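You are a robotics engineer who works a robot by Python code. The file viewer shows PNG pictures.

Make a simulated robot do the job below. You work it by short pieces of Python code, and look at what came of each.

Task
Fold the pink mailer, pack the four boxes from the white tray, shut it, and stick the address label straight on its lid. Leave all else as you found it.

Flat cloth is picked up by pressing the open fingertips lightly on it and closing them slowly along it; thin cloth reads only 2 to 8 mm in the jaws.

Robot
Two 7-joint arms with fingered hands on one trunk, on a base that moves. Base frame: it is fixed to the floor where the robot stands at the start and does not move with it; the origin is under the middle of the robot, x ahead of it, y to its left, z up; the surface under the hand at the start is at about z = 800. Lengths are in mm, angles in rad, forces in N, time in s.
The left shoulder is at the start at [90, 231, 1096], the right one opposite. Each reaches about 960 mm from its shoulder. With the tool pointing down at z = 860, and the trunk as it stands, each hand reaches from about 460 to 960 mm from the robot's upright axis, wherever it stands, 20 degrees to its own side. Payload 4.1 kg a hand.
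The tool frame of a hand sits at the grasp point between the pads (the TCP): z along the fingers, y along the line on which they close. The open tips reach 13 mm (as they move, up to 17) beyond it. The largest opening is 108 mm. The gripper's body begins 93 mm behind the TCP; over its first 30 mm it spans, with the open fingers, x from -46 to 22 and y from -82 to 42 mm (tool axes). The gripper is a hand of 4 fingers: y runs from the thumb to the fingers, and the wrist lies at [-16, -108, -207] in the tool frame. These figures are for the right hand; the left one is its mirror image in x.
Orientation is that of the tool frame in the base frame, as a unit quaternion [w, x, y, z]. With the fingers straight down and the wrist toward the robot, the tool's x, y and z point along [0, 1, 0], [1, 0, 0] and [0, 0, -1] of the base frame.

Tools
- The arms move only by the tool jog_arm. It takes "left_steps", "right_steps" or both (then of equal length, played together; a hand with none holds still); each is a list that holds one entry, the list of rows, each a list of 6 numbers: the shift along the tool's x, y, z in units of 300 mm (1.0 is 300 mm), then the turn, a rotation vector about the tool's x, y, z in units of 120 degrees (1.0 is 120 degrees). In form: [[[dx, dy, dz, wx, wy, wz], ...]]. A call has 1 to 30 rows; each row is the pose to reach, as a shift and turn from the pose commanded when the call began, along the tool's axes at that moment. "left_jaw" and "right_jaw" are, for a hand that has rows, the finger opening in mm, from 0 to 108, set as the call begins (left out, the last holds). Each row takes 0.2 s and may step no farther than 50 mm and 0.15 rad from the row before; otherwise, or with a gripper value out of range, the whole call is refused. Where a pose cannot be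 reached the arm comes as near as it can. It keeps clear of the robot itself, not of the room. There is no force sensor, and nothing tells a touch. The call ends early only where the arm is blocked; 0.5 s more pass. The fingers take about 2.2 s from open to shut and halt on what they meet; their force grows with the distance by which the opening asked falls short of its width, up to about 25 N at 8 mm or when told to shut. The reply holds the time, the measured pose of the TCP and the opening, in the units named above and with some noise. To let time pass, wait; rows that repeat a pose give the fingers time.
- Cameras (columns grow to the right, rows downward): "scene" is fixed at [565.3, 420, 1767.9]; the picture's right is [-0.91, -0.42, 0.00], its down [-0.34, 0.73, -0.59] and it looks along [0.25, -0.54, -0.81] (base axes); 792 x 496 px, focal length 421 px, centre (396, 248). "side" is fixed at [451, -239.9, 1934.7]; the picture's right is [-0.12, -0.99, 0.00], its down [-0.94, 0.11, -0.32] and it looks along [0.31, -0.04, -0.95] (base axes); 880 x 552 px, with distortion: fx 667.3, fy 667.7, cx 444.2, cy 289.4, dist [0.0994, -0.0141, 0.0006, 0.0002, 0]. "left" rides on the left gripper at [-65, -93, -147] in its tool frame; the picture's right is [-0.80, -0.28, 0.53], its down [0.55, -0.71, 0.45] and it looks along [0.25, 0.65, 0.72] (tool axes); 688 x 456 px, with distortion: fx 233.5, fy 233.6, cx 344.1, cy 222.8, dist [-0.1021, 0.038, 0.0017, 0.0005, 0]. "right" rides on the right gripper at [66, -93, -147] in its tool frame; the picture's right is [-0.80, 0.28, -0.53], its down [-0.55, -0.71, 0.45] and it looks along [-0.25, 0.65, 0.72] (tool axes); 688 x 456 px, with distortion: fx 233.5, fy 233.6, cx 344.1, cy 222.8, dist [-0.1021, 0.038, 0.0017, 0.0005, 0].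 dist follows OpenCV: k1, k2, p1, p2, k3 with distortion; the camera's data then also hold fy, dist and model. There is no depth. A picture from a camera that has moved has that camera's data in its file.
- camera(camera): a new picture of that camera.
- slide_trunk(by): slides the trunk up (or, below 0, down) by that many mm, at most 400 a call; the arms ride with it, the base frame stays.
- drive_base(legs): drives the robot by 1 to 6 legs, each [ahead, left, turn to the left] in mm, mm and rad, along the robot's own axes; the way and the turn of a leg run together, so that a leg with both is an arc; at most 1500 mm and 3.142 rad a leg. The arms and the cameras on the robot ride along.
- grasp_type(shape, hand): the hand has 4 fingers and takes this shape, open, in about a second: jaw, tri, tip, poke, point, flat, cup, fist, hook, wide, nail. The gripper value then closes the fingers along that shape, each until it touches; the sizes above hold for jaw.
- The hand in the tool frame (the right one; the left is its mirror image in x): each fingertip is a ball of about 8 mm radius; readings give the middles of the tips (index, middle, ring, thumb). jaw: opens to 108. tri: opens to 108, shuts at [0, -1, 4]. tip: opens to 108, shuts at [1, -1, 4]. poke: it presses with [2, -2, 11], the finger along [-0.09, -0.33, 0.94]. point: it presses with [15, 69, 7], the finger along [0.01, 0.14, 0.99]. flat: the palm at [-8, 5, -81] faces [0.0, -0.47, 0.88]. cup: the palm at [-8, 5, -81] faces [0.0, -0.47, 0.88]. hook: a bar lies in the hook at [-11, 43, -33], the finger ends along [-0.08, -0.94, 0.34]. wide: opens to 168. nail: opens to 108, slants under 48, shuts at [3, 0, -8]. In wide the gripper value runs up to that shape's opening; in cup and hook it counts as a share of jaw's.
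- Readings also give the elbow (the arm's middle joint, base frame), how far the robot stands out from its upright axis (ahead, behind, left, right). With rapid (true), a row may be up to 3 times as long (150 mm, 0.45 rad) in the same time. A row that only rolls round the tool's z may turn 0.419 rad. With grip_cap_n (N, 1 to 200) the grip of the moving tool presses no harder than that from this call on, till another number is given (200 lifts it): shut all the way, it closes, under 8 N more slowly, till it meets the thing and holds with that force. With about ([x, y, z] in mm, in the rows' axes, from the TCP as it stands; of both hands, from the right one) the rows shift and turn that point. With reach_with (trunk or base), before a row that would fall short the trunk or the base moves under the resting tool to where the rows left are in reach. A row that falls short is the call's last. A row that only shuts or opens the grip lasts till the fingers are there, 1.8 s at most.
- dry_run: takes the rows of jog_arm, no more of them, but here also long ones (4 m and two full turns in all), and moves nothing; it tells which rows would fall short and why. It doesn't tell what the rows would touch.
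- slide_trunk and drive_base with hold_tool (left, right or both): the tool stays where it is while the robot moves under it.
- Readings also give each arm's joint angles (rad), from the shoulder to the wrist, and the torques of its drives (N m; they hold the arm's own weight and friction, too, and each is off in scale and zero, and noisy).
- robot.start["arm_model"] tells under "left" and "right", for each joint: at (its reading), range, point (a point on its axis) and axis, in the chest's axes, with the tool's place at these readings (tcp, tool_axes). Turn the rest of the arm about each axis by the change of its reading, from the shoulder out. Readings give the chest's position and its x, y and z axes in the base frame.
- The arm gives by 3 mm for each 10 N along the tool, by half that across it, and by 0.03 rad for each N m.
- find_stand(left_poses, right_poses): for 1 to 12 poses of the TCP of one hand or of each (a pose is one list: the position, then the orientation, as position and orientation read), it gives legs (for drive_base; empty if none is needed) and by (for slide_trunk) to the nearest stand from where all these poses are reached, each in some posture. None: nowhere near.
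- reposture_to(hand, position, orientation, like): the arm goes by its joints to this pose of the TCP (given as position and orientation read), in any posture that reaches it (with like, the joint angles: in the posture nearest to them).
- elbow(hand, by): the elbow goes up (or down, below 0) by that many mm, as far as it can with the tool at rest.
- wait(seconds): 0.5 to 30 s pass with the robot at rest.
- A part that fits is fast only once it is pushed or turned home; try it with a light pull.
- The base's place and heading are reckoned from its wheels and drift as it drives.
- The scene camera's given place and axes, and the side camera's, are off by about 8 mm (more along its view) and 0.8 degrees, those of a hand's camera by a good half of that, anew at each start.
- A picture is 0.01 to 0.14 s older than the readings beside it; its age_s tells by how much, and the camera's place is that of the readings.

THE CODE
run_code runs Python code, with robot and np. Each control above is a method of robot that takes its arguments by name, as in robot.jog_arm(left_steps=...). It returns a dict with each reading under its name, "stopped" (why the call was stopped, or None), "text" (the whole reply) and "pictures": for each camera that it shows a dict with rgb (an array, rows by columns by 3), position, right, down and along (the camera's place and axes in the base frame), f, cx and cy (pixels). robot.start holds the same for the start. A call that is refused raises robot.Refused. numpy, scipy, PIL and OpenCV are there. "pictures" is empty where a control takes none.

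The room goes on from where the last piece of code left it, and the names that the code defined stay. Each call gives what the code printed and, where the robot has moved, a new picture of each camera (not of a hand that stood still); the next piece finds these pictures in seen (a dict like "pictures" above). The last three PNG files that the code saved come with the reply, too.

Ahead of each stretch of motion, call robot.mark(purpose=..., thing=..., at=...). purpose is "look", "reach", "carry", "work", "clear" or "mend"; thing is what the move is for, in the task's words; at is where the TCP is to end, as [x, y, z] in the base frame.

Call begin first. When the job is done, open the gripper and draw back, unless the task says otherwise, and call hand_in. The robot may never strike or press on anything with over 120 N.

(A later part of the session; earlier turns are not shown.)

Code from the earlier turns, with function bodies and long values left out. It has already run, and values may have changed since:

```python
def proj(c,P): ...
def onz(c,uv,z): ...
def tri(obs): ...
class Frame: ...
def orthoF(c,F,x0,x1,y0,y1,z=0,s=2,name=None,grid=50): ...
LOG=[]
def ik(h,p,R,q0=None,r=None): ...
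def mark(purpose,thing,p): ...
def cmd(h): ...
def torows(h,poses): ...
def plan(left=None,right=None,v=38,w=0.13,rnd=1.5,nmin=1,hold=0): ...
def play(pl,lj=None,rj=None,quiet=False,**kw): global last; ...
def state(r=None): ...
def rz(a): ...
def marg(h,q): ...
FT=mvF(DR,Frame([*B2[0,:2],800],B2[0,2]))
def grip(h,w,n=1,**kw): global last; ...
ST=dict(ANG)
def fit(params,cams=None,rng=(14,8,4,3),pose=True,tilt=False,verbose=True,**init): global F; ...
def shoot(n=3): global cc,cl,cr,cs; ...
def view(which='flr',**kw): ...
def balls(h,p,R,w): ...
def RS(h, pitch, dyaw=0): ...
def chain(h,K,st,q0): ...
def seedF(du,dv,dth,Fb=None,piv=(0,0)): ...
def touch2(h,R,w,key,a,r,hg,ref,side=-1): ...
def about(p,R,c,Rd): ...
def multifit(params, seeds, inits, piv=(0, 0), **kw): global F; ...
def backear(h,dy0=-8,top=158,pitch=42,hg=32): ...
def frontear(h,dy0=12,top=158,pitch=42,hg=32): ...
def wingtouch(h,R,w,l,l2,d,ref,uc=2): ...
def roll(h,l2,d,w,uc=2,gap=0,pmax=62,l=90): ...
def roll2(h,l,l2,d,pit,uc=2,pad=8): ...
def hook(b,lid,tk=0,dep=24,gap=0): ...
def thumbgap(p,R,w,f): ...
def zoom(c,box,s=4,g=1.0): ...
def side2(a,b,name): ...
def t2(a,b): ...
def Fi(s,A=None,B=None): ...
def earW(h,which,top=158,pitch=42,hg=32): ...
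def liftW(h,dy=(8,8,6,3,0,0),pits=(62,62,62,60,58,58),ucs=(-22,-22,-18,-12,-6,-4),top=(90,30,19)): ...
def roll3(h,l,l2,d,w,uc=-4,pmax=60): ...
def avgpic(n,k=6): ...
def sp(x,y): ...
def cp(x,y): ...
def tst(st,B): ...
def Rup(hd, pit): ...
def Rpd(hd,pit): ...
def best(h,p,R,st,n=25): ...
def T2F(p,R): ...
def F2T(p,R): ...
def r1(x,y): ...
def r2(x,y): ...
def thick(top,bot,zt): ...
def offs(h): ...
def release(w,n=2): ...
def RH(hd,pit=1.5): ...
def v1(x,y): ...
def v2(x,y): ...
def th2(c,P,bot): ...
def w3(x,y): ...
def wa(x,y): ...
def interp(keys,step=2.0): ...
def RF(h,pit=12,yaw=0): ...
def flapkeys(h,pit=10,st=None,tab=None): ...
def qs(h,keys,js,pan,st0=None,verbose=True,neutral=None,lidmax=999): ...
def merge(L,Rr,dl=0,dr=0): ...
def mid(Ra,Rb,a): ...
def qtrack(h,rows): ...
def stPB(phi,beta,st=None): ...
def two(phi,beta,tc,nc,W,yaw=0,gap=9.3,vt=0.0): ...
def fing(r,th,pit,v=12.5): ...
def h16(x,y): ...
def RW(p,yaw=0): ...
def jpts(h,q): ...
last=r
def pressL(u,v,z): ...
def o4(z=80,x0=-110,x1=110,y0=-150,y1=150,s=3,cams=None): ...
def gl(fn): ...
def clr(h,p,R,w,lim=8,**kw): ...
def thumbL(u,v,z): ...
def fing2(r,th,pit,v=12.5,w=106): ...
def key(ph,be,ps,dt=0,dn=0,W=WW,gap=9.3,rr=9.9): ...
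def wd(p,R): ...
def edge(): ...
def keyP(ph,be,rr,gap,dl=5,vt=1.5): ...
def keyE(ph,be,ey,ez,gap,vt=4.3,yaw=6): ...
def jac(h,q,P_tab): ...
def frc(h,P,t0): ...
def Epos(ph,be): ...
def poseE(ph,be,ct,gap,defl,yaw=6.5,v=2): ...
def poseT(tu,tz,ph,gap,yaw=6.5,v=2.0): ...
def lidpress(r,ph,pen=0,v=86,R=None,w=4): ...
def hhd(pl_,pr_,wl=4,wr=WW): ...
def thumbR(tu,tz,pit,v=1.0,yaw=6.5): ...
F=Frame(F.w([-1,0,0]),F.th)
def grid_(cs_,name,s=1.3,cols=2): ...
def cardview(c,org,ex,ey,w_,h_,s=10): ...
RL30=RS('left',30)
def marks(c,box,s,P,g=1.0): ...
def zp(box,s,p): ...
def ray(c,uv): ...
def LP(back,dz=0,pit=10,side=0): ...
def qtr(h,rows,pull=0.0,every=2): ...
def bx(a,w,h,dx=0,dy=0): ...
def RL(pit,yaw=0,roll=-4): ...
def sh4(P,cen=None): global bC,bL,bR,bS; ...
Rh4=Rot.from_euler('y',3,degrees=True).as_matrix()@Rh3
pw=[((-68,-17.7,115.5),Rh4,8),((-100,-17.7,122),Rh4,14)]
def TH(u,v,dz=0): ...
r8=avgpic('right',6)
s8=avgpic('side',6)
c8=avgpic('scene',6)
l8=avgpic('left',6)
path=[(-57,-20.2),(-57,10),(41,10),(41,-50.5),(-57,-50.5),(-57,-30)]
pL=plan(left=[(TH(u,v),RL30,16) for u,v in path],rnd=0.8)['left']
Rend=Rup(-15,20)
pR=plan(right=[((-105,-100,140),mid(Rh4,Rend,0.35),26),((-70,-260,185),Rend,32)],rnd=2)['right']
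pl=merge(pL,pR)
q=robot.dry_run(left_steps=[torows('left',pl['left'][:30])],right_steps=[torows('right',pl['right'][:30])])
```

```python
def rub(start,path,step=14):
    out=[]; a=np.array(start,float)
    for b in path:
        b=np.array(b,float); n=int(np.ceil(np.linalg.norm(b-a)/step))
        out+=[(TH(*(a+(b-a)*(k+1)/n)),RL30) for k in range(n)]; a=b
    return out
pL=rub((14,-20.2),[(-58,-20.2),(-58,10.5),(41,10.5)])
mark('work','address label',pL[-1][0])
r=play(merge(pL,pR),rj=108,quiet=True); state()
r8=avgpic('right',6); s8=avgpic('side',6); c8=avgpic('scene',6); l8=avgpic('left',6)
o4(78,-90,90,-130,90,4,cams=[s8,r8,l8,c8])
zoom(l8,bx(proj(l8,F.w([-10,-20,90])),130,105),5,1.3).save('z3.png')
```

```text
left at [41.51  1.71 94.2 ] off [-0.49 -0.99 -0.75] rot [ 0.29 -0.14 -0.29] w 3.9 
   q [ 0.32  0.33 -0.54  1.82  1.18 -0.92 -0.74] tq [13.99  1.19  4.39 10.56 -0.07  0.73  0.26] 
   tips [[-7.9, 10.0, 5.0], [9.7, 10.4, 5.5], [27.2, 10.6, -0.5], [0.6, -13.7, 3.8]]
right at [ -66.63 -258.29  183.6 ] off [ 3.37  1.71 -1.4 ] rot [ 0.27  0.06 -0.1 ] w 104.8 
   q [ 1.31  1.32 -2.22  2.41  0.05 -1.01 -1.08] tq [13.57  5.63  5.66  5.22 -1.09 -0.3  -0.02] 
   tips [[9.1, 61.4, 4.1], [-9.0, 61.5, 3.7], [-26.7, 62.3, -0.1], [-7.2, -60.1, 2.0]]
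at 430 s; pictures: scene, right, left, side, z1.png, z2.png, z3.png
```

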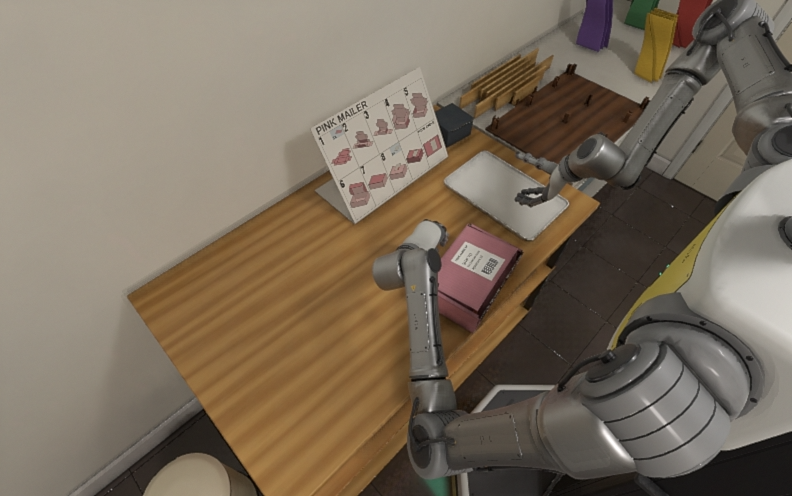

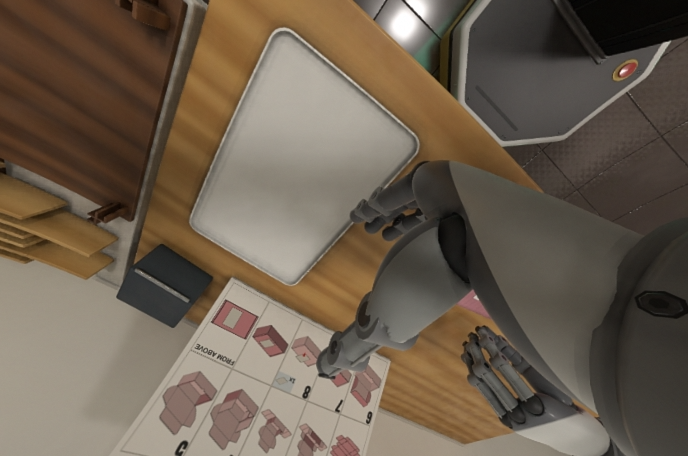

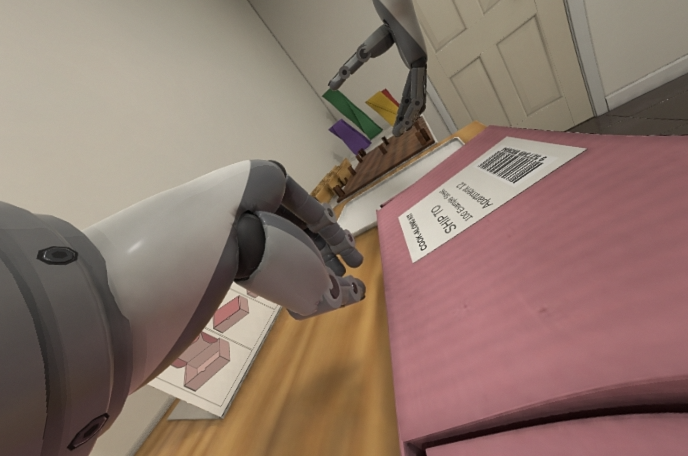

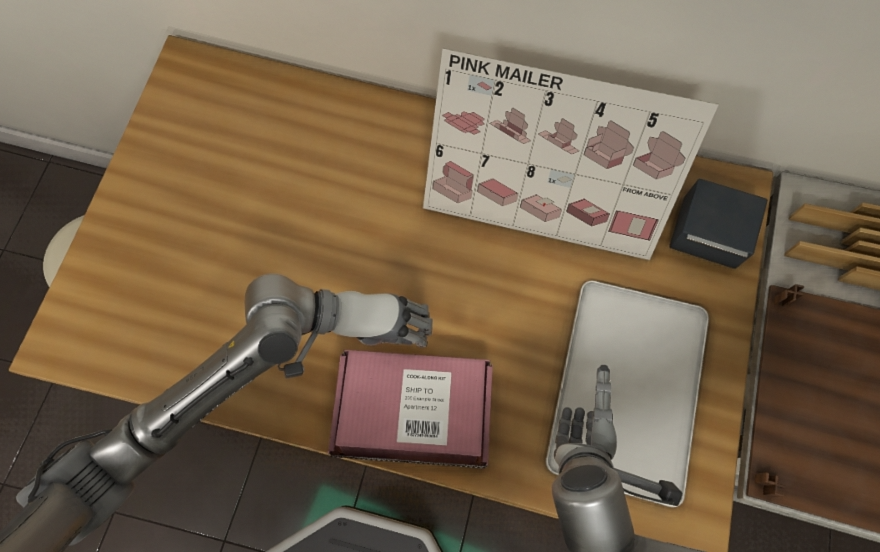

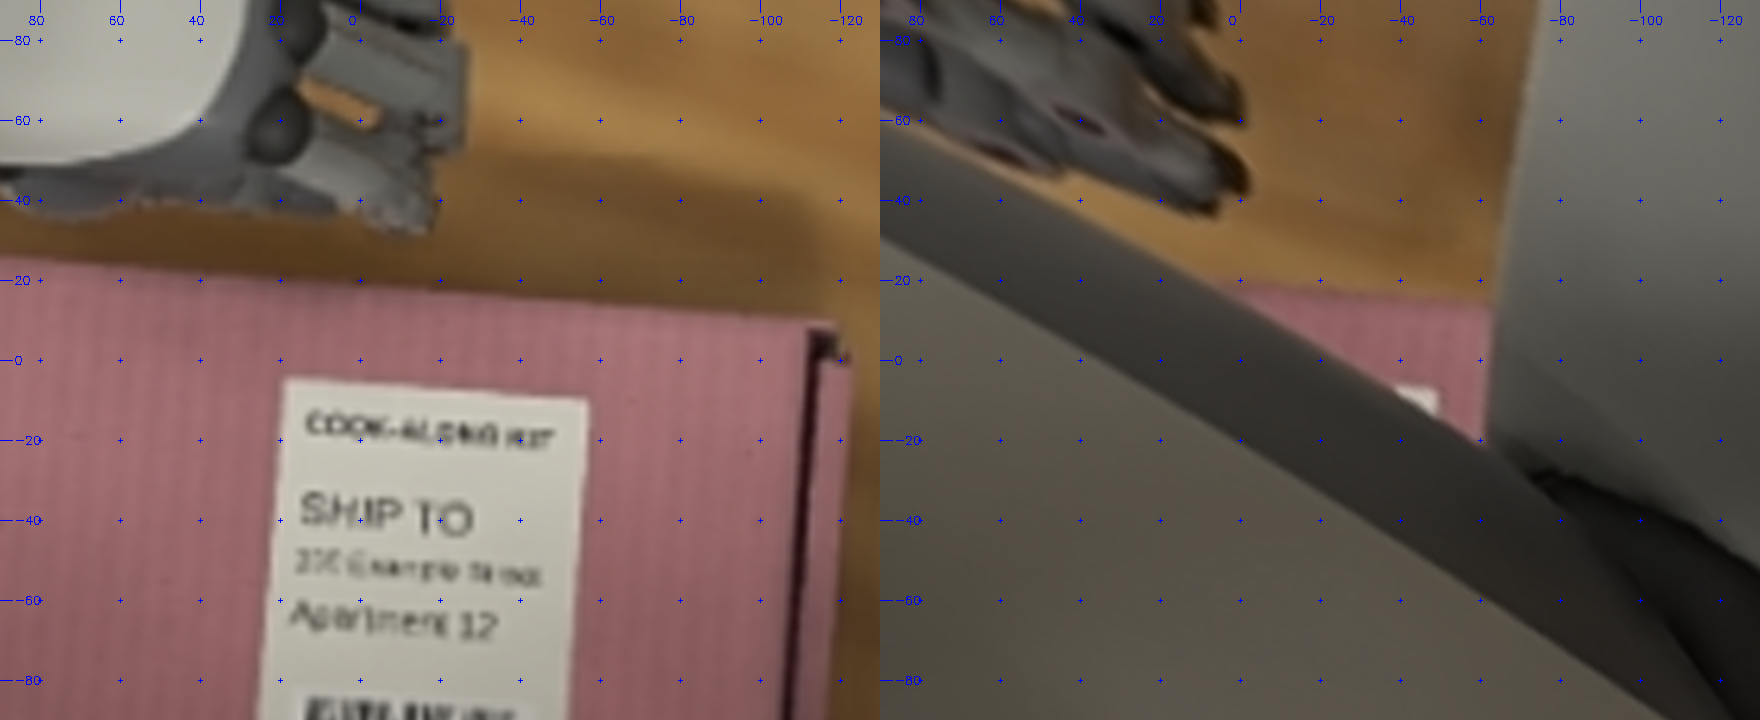

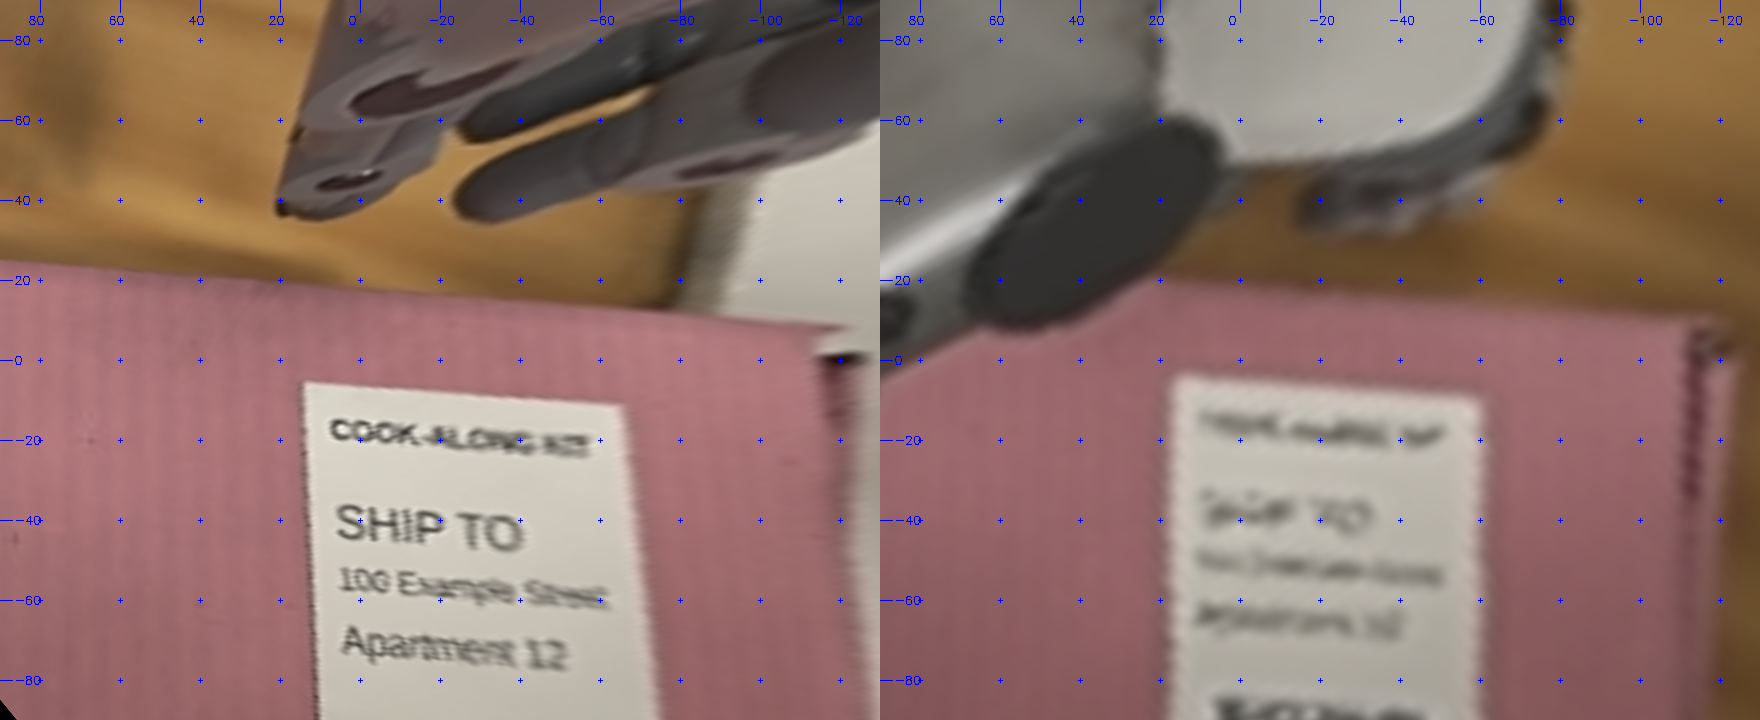

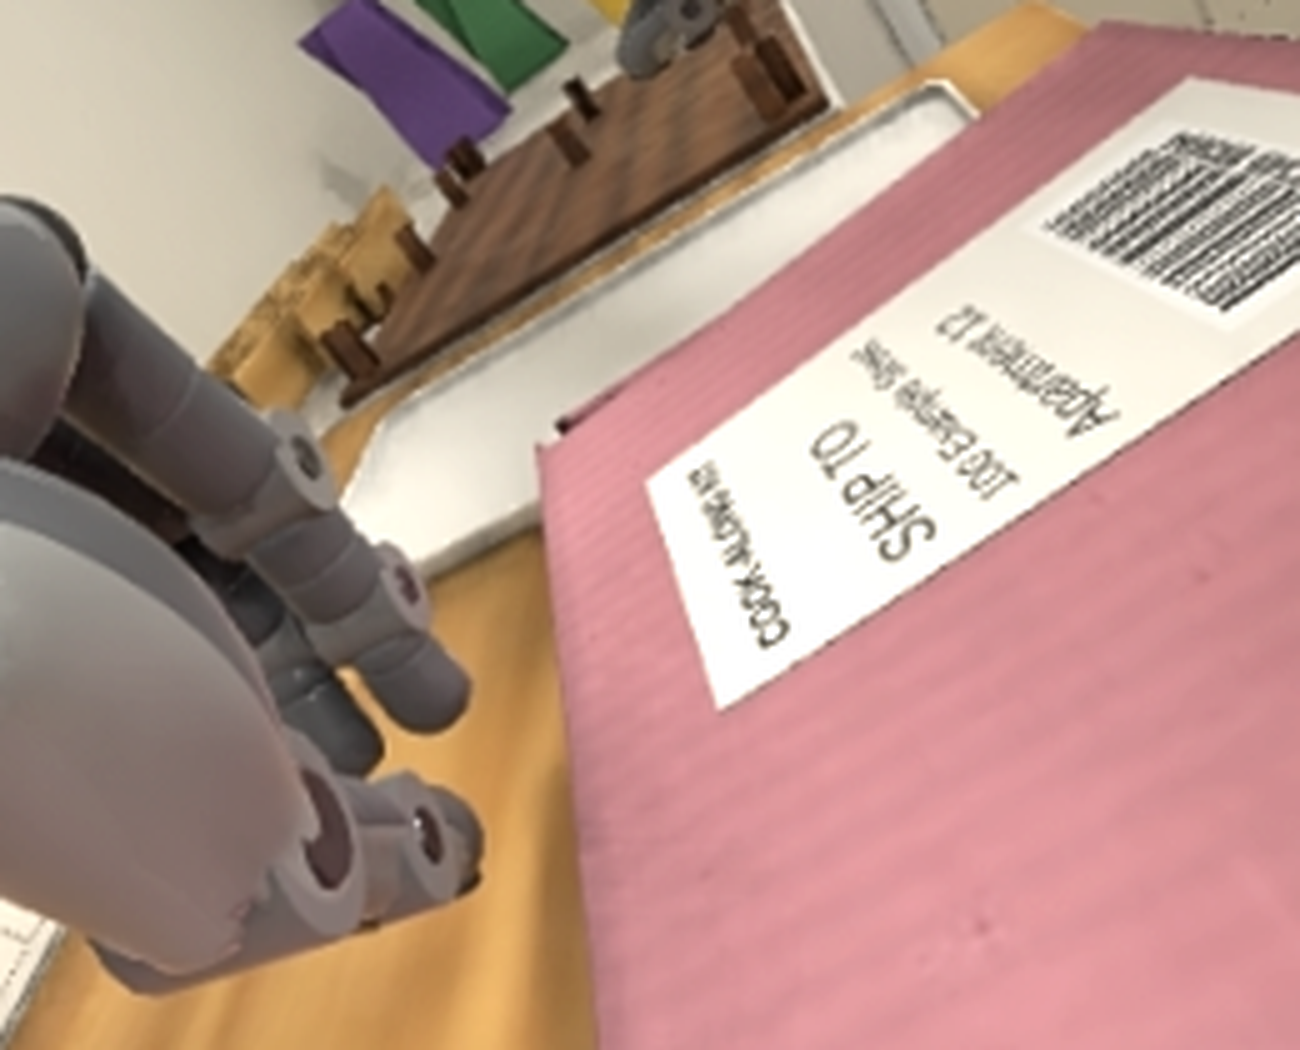

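```python
s8=avgpic('side',10); c8=avgpic('scene',10); l8=avgpic('left',8)
zoom(s8,(310,330,520,500),6,1.3).save('z1.png')
zoom(c8,(415,205,545,345),8,1.3).save('z2.png')
zoom(l8,(340,100,688,456),3.2,1.2).save('z3.png')
for L in LOG[-1:]: print(L['text'][:1500])
```

```text
time: 430.0
left_position: [728.3, -210.1, 894.2]
left_orientation: [0.256, 0.965, -0.05, -0.012]
left_gripper_width: 3.9
left_shape: jaw
left_fingertips: [[-7.9, 10.0, 5.0], [9.7, 10.4, 5.5], [27.2, 10.6, -0.5], [0.6, -13.7, 3.8]]
left_joint angles: [0.319, 0.332, -0.539, 1.817, 1.175, -0.923, -0.738]
left_joint torques: [13.99, 1.19, 4.39, 10.56, -0.07, 0.73, 0.26]
left_elbow: [546.5, 253.7, 990.7]
right_position: [595.3, -458.3, 983.6]
right_orientation: [0.327, -0.465, 0.675, -0.47]
right_gripper_width: 104.8
right_shape: jaw
right_fingertips: [[9.1, 61.4, 4.1], [-9.0, 61.5, 3.7], [-26.7, 62.3, -0.1], [-7.2, -60.1, 2.0]]
right_joint angles: [1.312, 1.316, -2.224, 2.409, 0.054, -1.014, -1.08]
right_joint torques: [13.57, 5.63, 5.66, 5.22, -1.09, -0.3, -0.02]
right_elbow: [305.0, -612.4, 1364.9]
left joints allow a turn about the tool's z of: [5.236, -0.873]
right joints allow a turn about the tool's z of: [1.047, -1.396]
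trunk travel left (down, up): [-834.0, 106.0]
robot x, y, heading: [212.8, 9.6, -0.362]
stands out: [601.0, 289.0, 415.0, 640.0]
chest position: [221.6, 9.1, 1327.0]
chest axes: [[0.9358, -0.3525, -0.0034], [0.3525, 0.9358, 0.001], [0.0028, -0.0021, 1.0]]
at 430 s; pictures: z1.png, z2.png, z3.png
```

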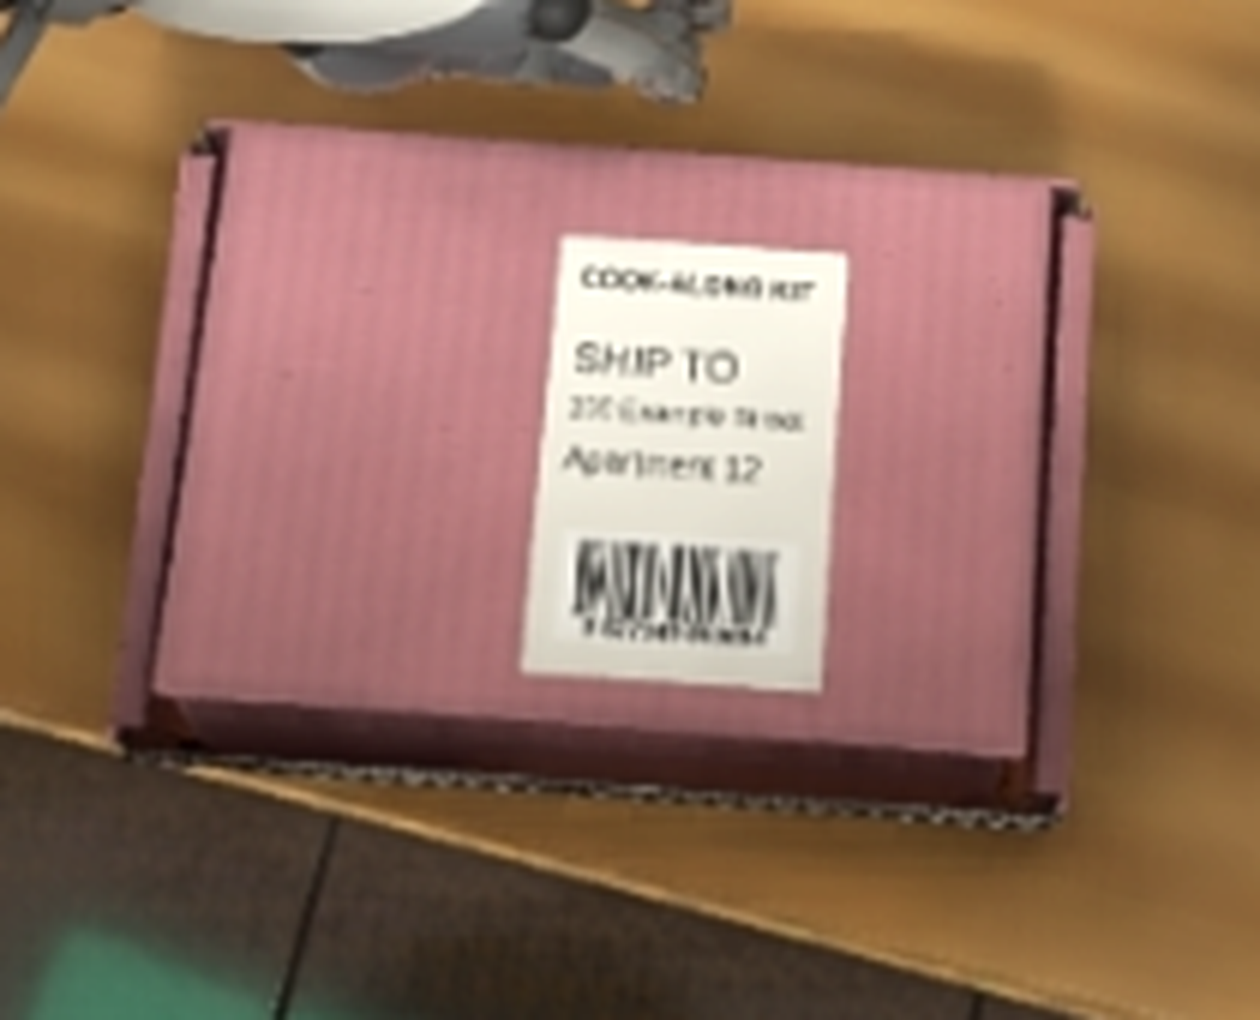

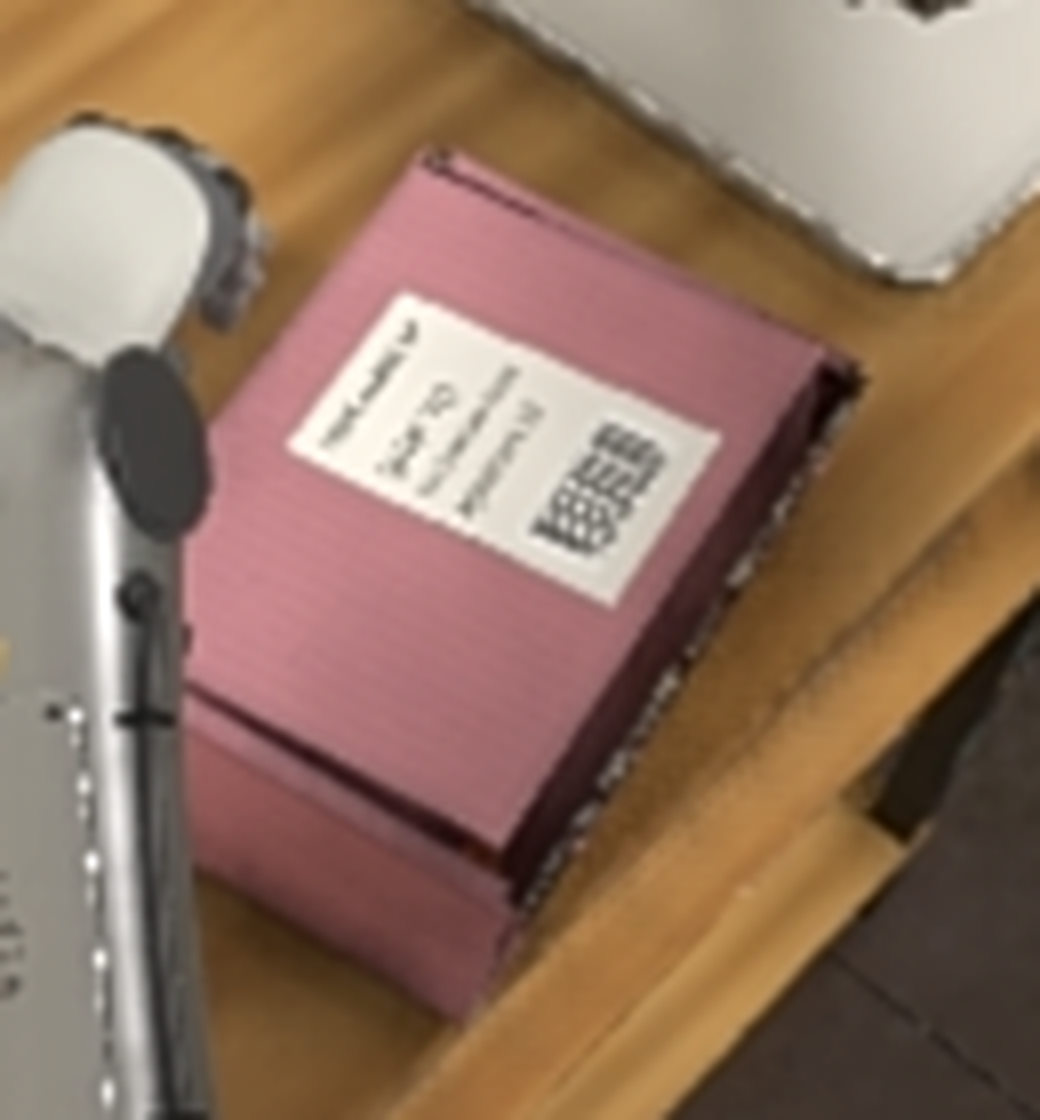

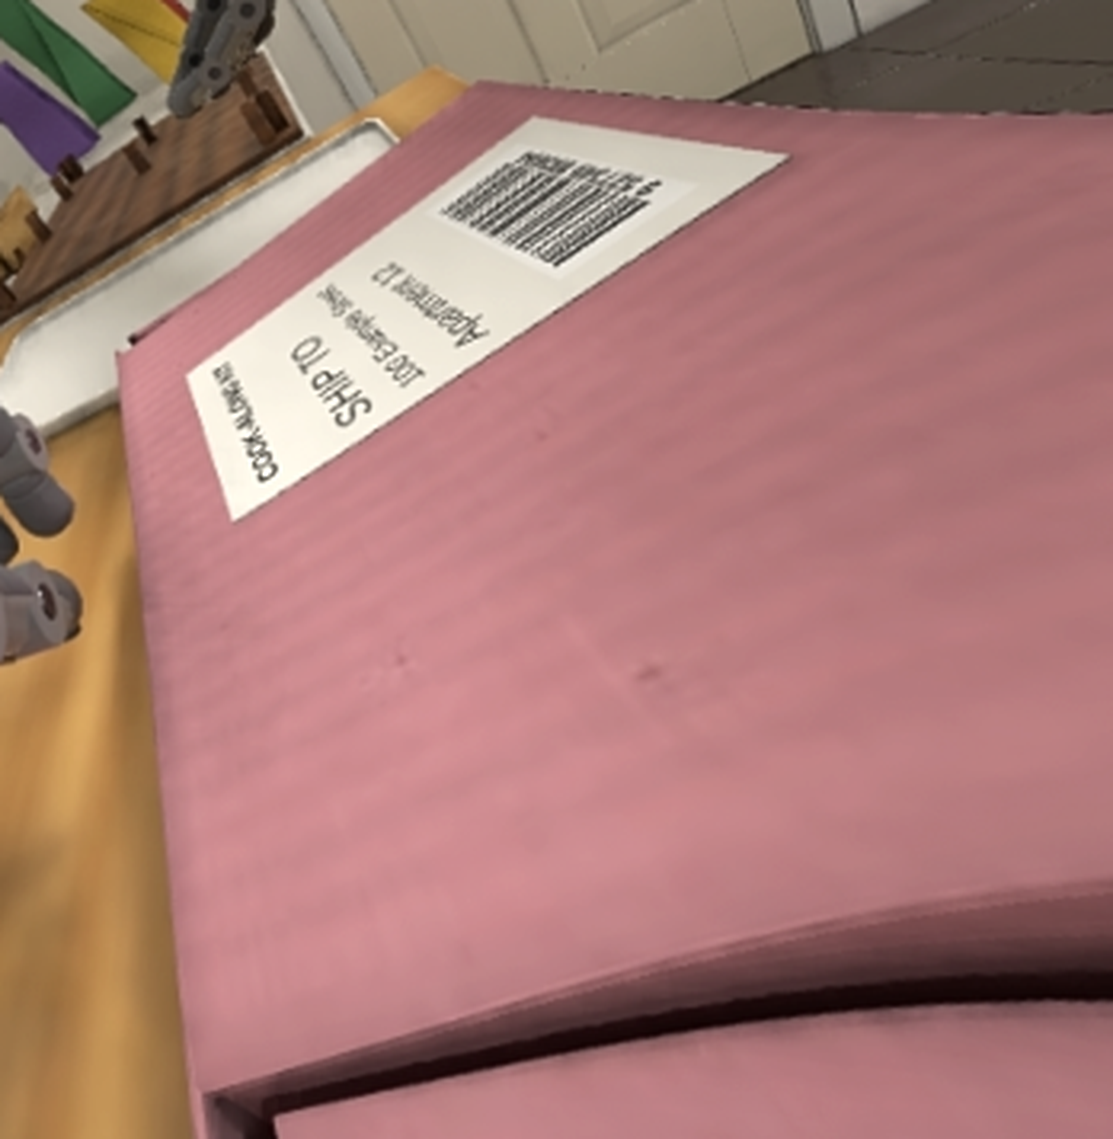

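```python
print(ST)
bS=(310,330); bC=(415,205); bL=(340,100)
obs={'labBL':[(s8,zp(bS,6,(561,235))),(c8,zp(bC,8,(287,442))),(l8,zp(bL,3.2,(233,522)))],
'labBR':[(s8,zp(bS,6,(848,254))),(c8,zp(bC,8,(401,292))),(l8,zp(bL,3.2,(187,374)))],
'labFL':[(s8,zp(bS,6,(522,672))),(c8,zp(bC,8,(614,608))),(l8,zp(bL,3.2,(790,156)))],
'labFR':[(s8,zp(bS,6,(821,692))),(c8,zp(bC,8,(722,436))),(l8,zp(bL,3.2,(532,117)))],
'lidFL':[(s8,zp(bS,6,(155,692))),(c8,zp(bC,8,(503,851)))],
'lidFR':[(s8,zp(bS,6,(1024,756))),(c8,zp(bC,8,(824,350))),(l8,zp(bL,3.2,(476,82)))],
'lidBL':[(s8,zp(bS,6,(231,124))),(l8,zp(bL,3.2,(204,1090)))],
'backR':[(s8,zp(bS,6,(1076,181))),(l8,zp(bL,3.2,(117,351)))],
'rollLB':[(s8,zp(bS,6,(213,155))),(l8,zp(bL,3.2,(274,1114)))],
}
Q={}
for k,o in obs.items():
    p,res=tri(o); Q[k]=F.l(p); print(k,Q[k].round(1),res)
```

```text
{'f': 87, 'b': 91, 'fl': 90, 'fr': 90, 'bl': 90, 'br': 90, 'lid': 89, 'tuck': 88, 'dl': 90.5, 'dr': 90, 'l': np.float64(90.54198862316314), 'r': 90.5, 'l2': np.float64(179.343394074007), 'r2': 179.5}
labBL [-5.2 18.5 82.1] [array([0.3, 0. ]), array([0.1, 0.5]), array([-1.8, -0.5])]
labBR [-11.  -57.   81.8] [array([-0.2,  0.2]), array([0.4, 0. ]), array([-1.1,  0.7])]
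labFL [-119.4   27.1   91.4] [array([-0.5,  0.5]), array([ 0. , -0.1]), array([-2.2,  0.9])]
labFR [-124.5  -48.9   92.2] [array([-0.3,  0.2]), array([0.2, 0.2]), array([-1.4,  0.4])]
lidFL [-123.1  119.4   88.3] [array([-0. ,  0.5]), array([-0.3, -0.2])]
lidFR [-140.   -99.6   91.4] [array([-0.5,  0.1]), array([ 0.3, -0.2]), array([-0.3,  0.7])]
lidBL [ 26.4 108.2  76.1] [array([0.2, 0.4]), array([-1.4,  1.1])]
backR [   8.4 -118.5   79. ] [array([0. , 0.6]), array([-0.7,  0.3])]
rollLB [ 17.9 112.6  77.1] [array([0.1, 0.3]), array([-1.2,  0.8])]
at 430 s; pictures: none, as the robot has not moved
```

```python
F_old=F
dth=np.arctan2(-(Q['lidFL'][0]-Q['lidFR'][0]),Q['lidFL'][1]-Q['lidFR'][1]); print(np.degrees(dth))
cen=Q['rollLB']-rz(np.degrees(dth))@np.array([74,112,0]); print(cen)
F=Frame(F_old.w([cen[0],cen[1],0]),F_old.th+dth)
shoot()
fit(['b','lid','f'],cams=dict(side=s8,scene=c8,left=l8),rng=(5,3,2,2),b=85,lid=90,f=87,tuck=88)
print(ST); view()
orthoF(s8,F,-130,130,-170,170,z=79,s=4,grid=20,name='z1.png');
```

```text
-4.414584871602083
[-64.54   6.65  77.08]
{'b': '90.5(0.8)', 'lid': '90.6(0.4)', 'f': '77.9(1.0)'} shift [ 5.06 -0.72  1.31  0.   -0.   -0.  ] in table [ -91.17 -349.8 ] 11.93 n [('side', 85), ('scene', 56), ('left', 19)] med 1.01
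{'f': np.float64(77.8599344681271), 'b': np.float64(90.53503770666838), 'fl': 90, 'fr': 90, 'bl': 90, 'br': 90, 'lid': np.float64(90.6361851141441), 'tuck': 88, 'dl': 90.5, 'dr': 90, 'l': np.float64(90.54198862316314), 'r': 90.5, 'l2': np.float64(179.343394074007), 'r2': 179.5}
at 430 s; pictures: c2.png, c3.png, z1.png
```

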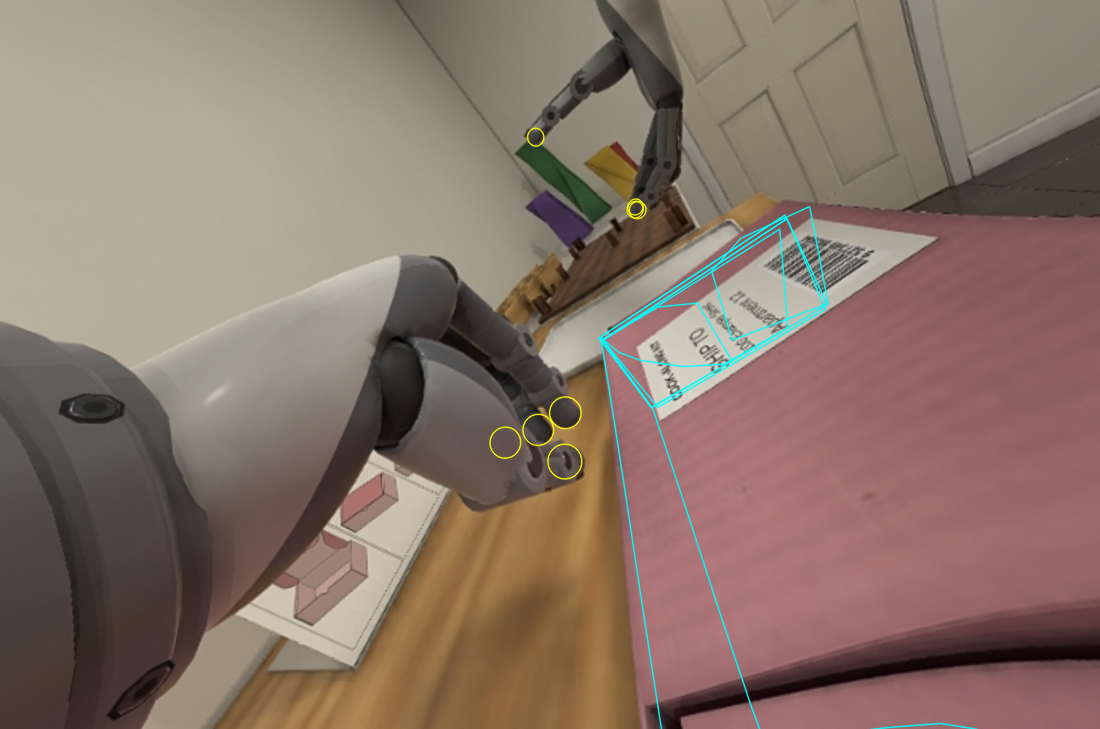

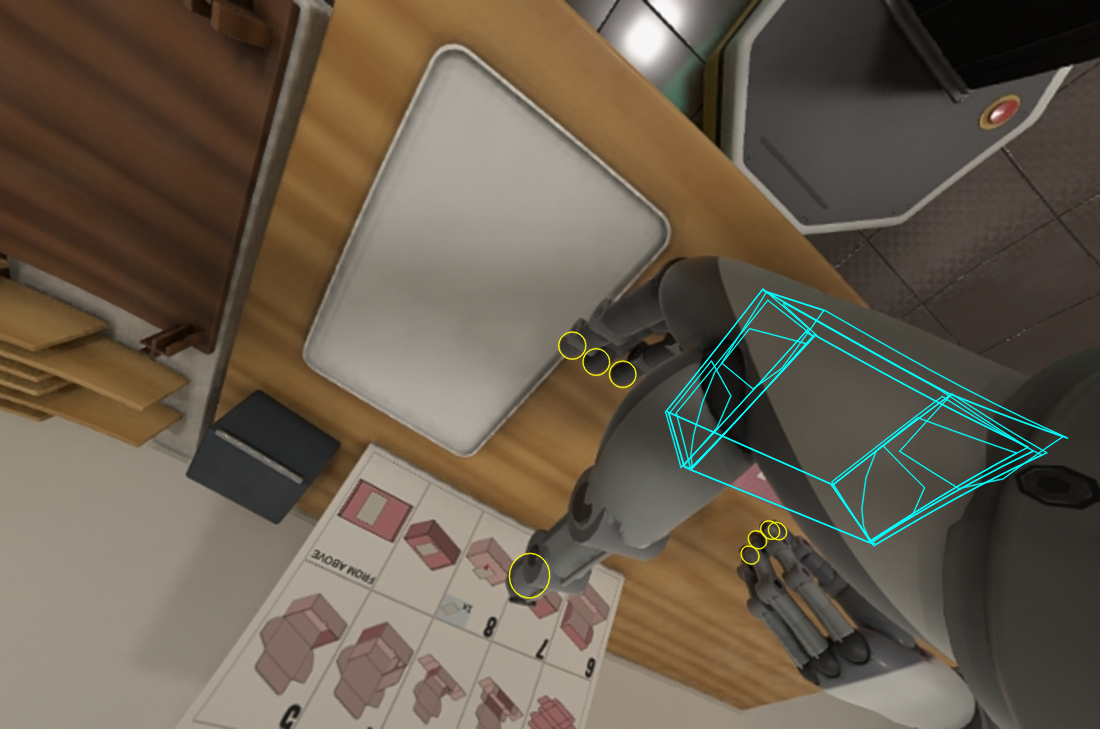

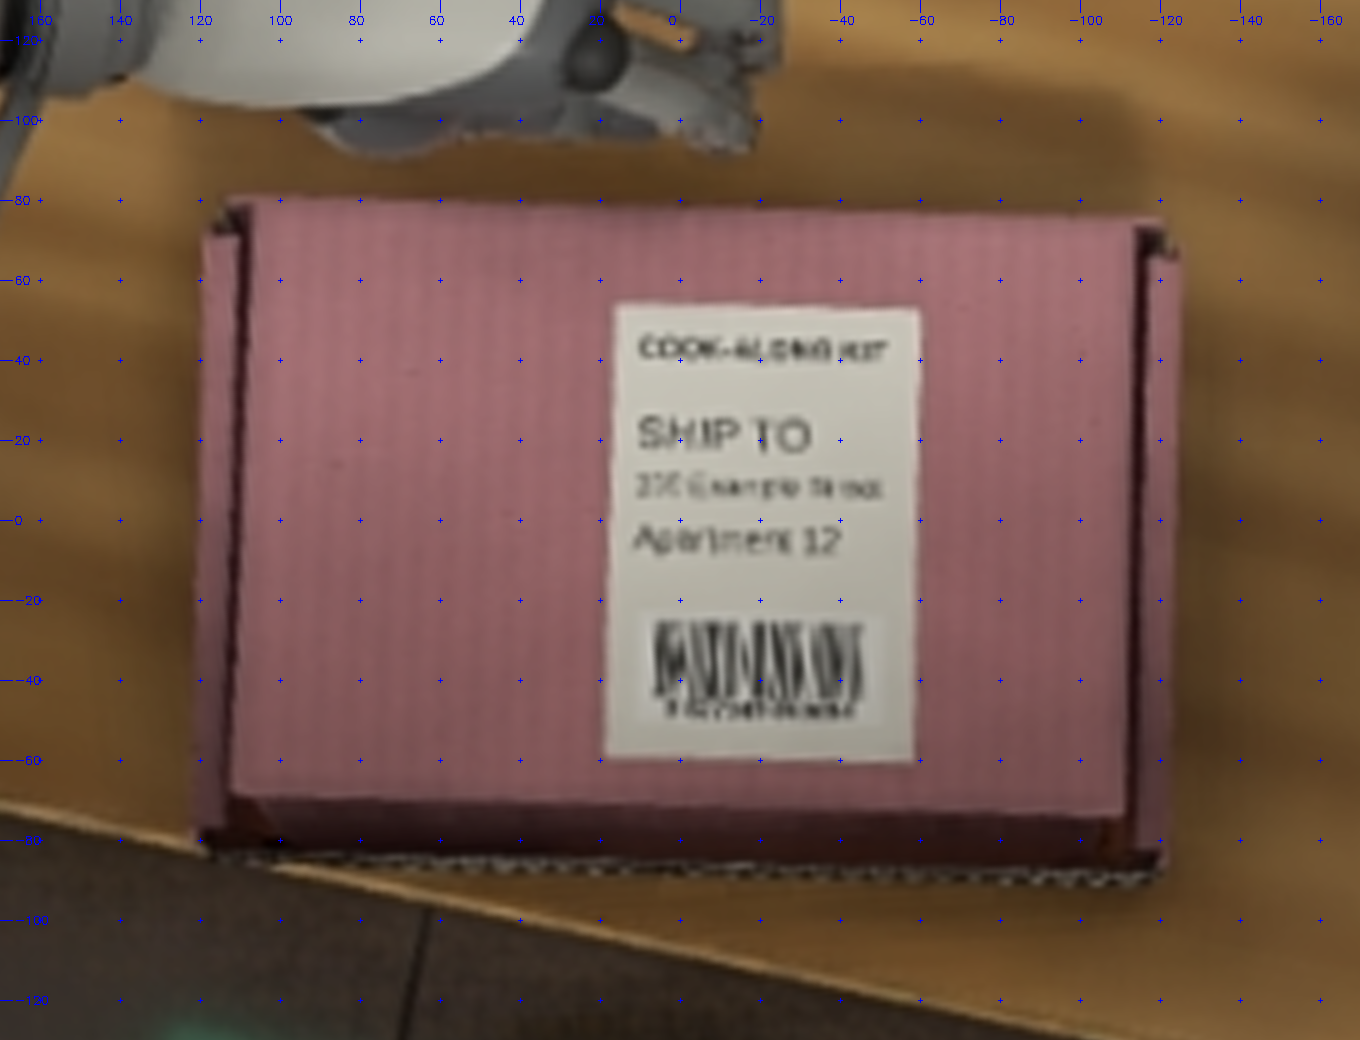

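```python
F=Frame(F.w([-5.6,-0.7,0]),F.th+np.radians(-1.05)); ST.update(f=87,b=84.3,lid=90.8,tuck=88)
print(FT.l(F.o),np.degrees(F.th-FT.th)); view()
orthoF(s8,F,-130,130,-170,170,z=79,s=4,grid=20,name='z1.png')
print(cmd('left')[0],cmd('right')[0]); 
e=FT.l(onz(s8,np.array([zp(bS,6,(0,715)),zp(bS,6,(1130,1015))]),FT.o[2])); print('table edge',e)
qc=np.array(last['right_joint angles'])
for w in (108,30):
  for hd in (-15,0,15):
    for pit in (5,15,25,35):
        R=Rup(hd,pit); B,rad,nm=balls('right',np.zeros(3),R,w)
        tips=[nm.index(k) for k in('idxT','midT')]; c_=B[tips].mean(0)
        p=np.array([-81-8-14,0,45])-c_
        q,e1,_=ik('right',p,R,qc); print(w,hd,pit,p.round(0),q.round(2),round(marg('right',q),2),round(e1,1),'minz',round((B[:,2]-rad).min()+p[2]))
```

```text
[ -96.51 -351.64    0.  ] 10.875967575145875
[107.07   5.31  94.95] [  14.37 -264.8   185.  ]
table edge [[-193.18 -201.38    0.  ]
 [-190.71 -518.64    0.  ]]
108 -15 5 [-102.   -1.  107.] [-0.26  0.28 -1.2   2.1  -0.91 -1.41 -1.96] 0.51 0.0 minz 30
108 -15 15 [-91.  -4. 106.] [-0.19  0.23 -1.17  2.19 -0.69 -1.59 -2.08] 0.41 0.0 minz 33
108 -15 25 [-81.  -6. 103.] [ 0.81  0.51 -1.89  2.38  0.16 -1.86 -0.96] 0.14 0.0 minz 36
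108 -15 35 [-72.  -9.  98.] [ 1.04  0.55 -1.93  2.41  0.46 -1.63 -0.83] 0.2 0.0 minz 37
108 0 5 [-102.   -0.  107.] [-0.1   0.52 -1.35  2.21 -0.75 -1.35 -1.94] 0.4 0.0 minz 30
108 0 15 [-91.  -0. 106.] [ 0.01  0.48 -1.34  2.3  -0.5  -1.56 -2.01] 0.31 0.0 minz 33
108 0 25 [-80.  -0. 103.] [ 0.4   0.57 -1.56  2.38 -0.1  -1.76 -1.66] 0.23 0.0 minz 36
108 0 35 [-71.  -0.  98.] [ 0.89  0.62 -1.83  2.43  0.35 -1.62 -1.22] 0.18 0.0 minz 37
108 15 5 [-102.   -0.  107.] [ 0.1   0.74 -1.51  2.28 -0.65 -1.21 -1.88] 0.33 0.0 minz 30
108 15 15 [-91.   3. 106.] [ 0.25  0.7  -1.55  2.37 -0.37 -1.42 -1.92] 0.24 0.0 minz 33
108 15 25 [-81.   5. 103.] [ 0.5   0.69 -1.64  2.43 -0.06 -1.56 -1.78] 0.18 0.0 minz 36
108 15 35 [-72.   8.  98.] [ 0.82  0.68 -1.78  2.45  0.3  -1.53 -1.55] 0.16 0.0 minz 37
30 -15 5 [-105.    0.   68.] [-0.25  0.31 -1.22  2.   -0.91 -1.35 -1.84] 0.61 0.0 minz 16
30 -15 15 [-101.   -1.   68.] [-0.19  0.29 -1.2   2.1  -0.69 -1.51 -1.96] 0.49 0.0 minz 25
30 -15 25 [-97.  -2.  68.] [ 0.18  0.42 -1.43  2.22 -0.27 -1.81 -1.64] 0.2 0.0 minz 31
30 -15 35 [-94.  -3.  66.] [ 0.86  0.53 -1.89  2.35  0.34 -1.69 -0.92] 0.26 0.0 minz 35
30 0 5 [-105.   -0.   68.] [-0.1   0.53 -1.36  2.1  -0.78 -1.27 -1.84] 0.51 0.0 minz 16
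30 0 15 [-101.   -0.   68.] [-0.01  0.52 -1.38  2.21 -0.53 -1.46 -1.92] 0.4 0.0 minz 25
30 0 25 [-97.  -0.  68.] [ 0.2   0.54 -1.47  2.29 -0.23 -1.65 -1.81] 0.32 0.0 minz 31
30 0 35 [-93.  -0.  66.] [ 0.68  0.61 -1.76  2.37  0.2  -1.66 -1.36] 0.24 0.0 minz 35
30 15 5 [-105.   -1.   68.] [ 0.07  0.73 -1.5   2.16 -0.7  -1.11 -1.82] 0.45 0.0 minz 16
30 15 15 [-101.    0.   68.] [ 0.19  0.72 -1.55  2.27 -0.43 -1.31 -1.89] 0.34 0.0 minz 25
30 15 25 [-97.   1.  68.] [ 0.37  0.7  -1.61  2.35 -0.15 -1.48 -1.85] 0.26 0.0 minz 31
30 15 35 [-93.   2.  66.] [ 0.64  0.69 -1.74  2.4   0.17 -1.54 -1.67] 0.21 0.0 minz 35
at 430 s; pictures: c2.png, c3.png, z1.png
```

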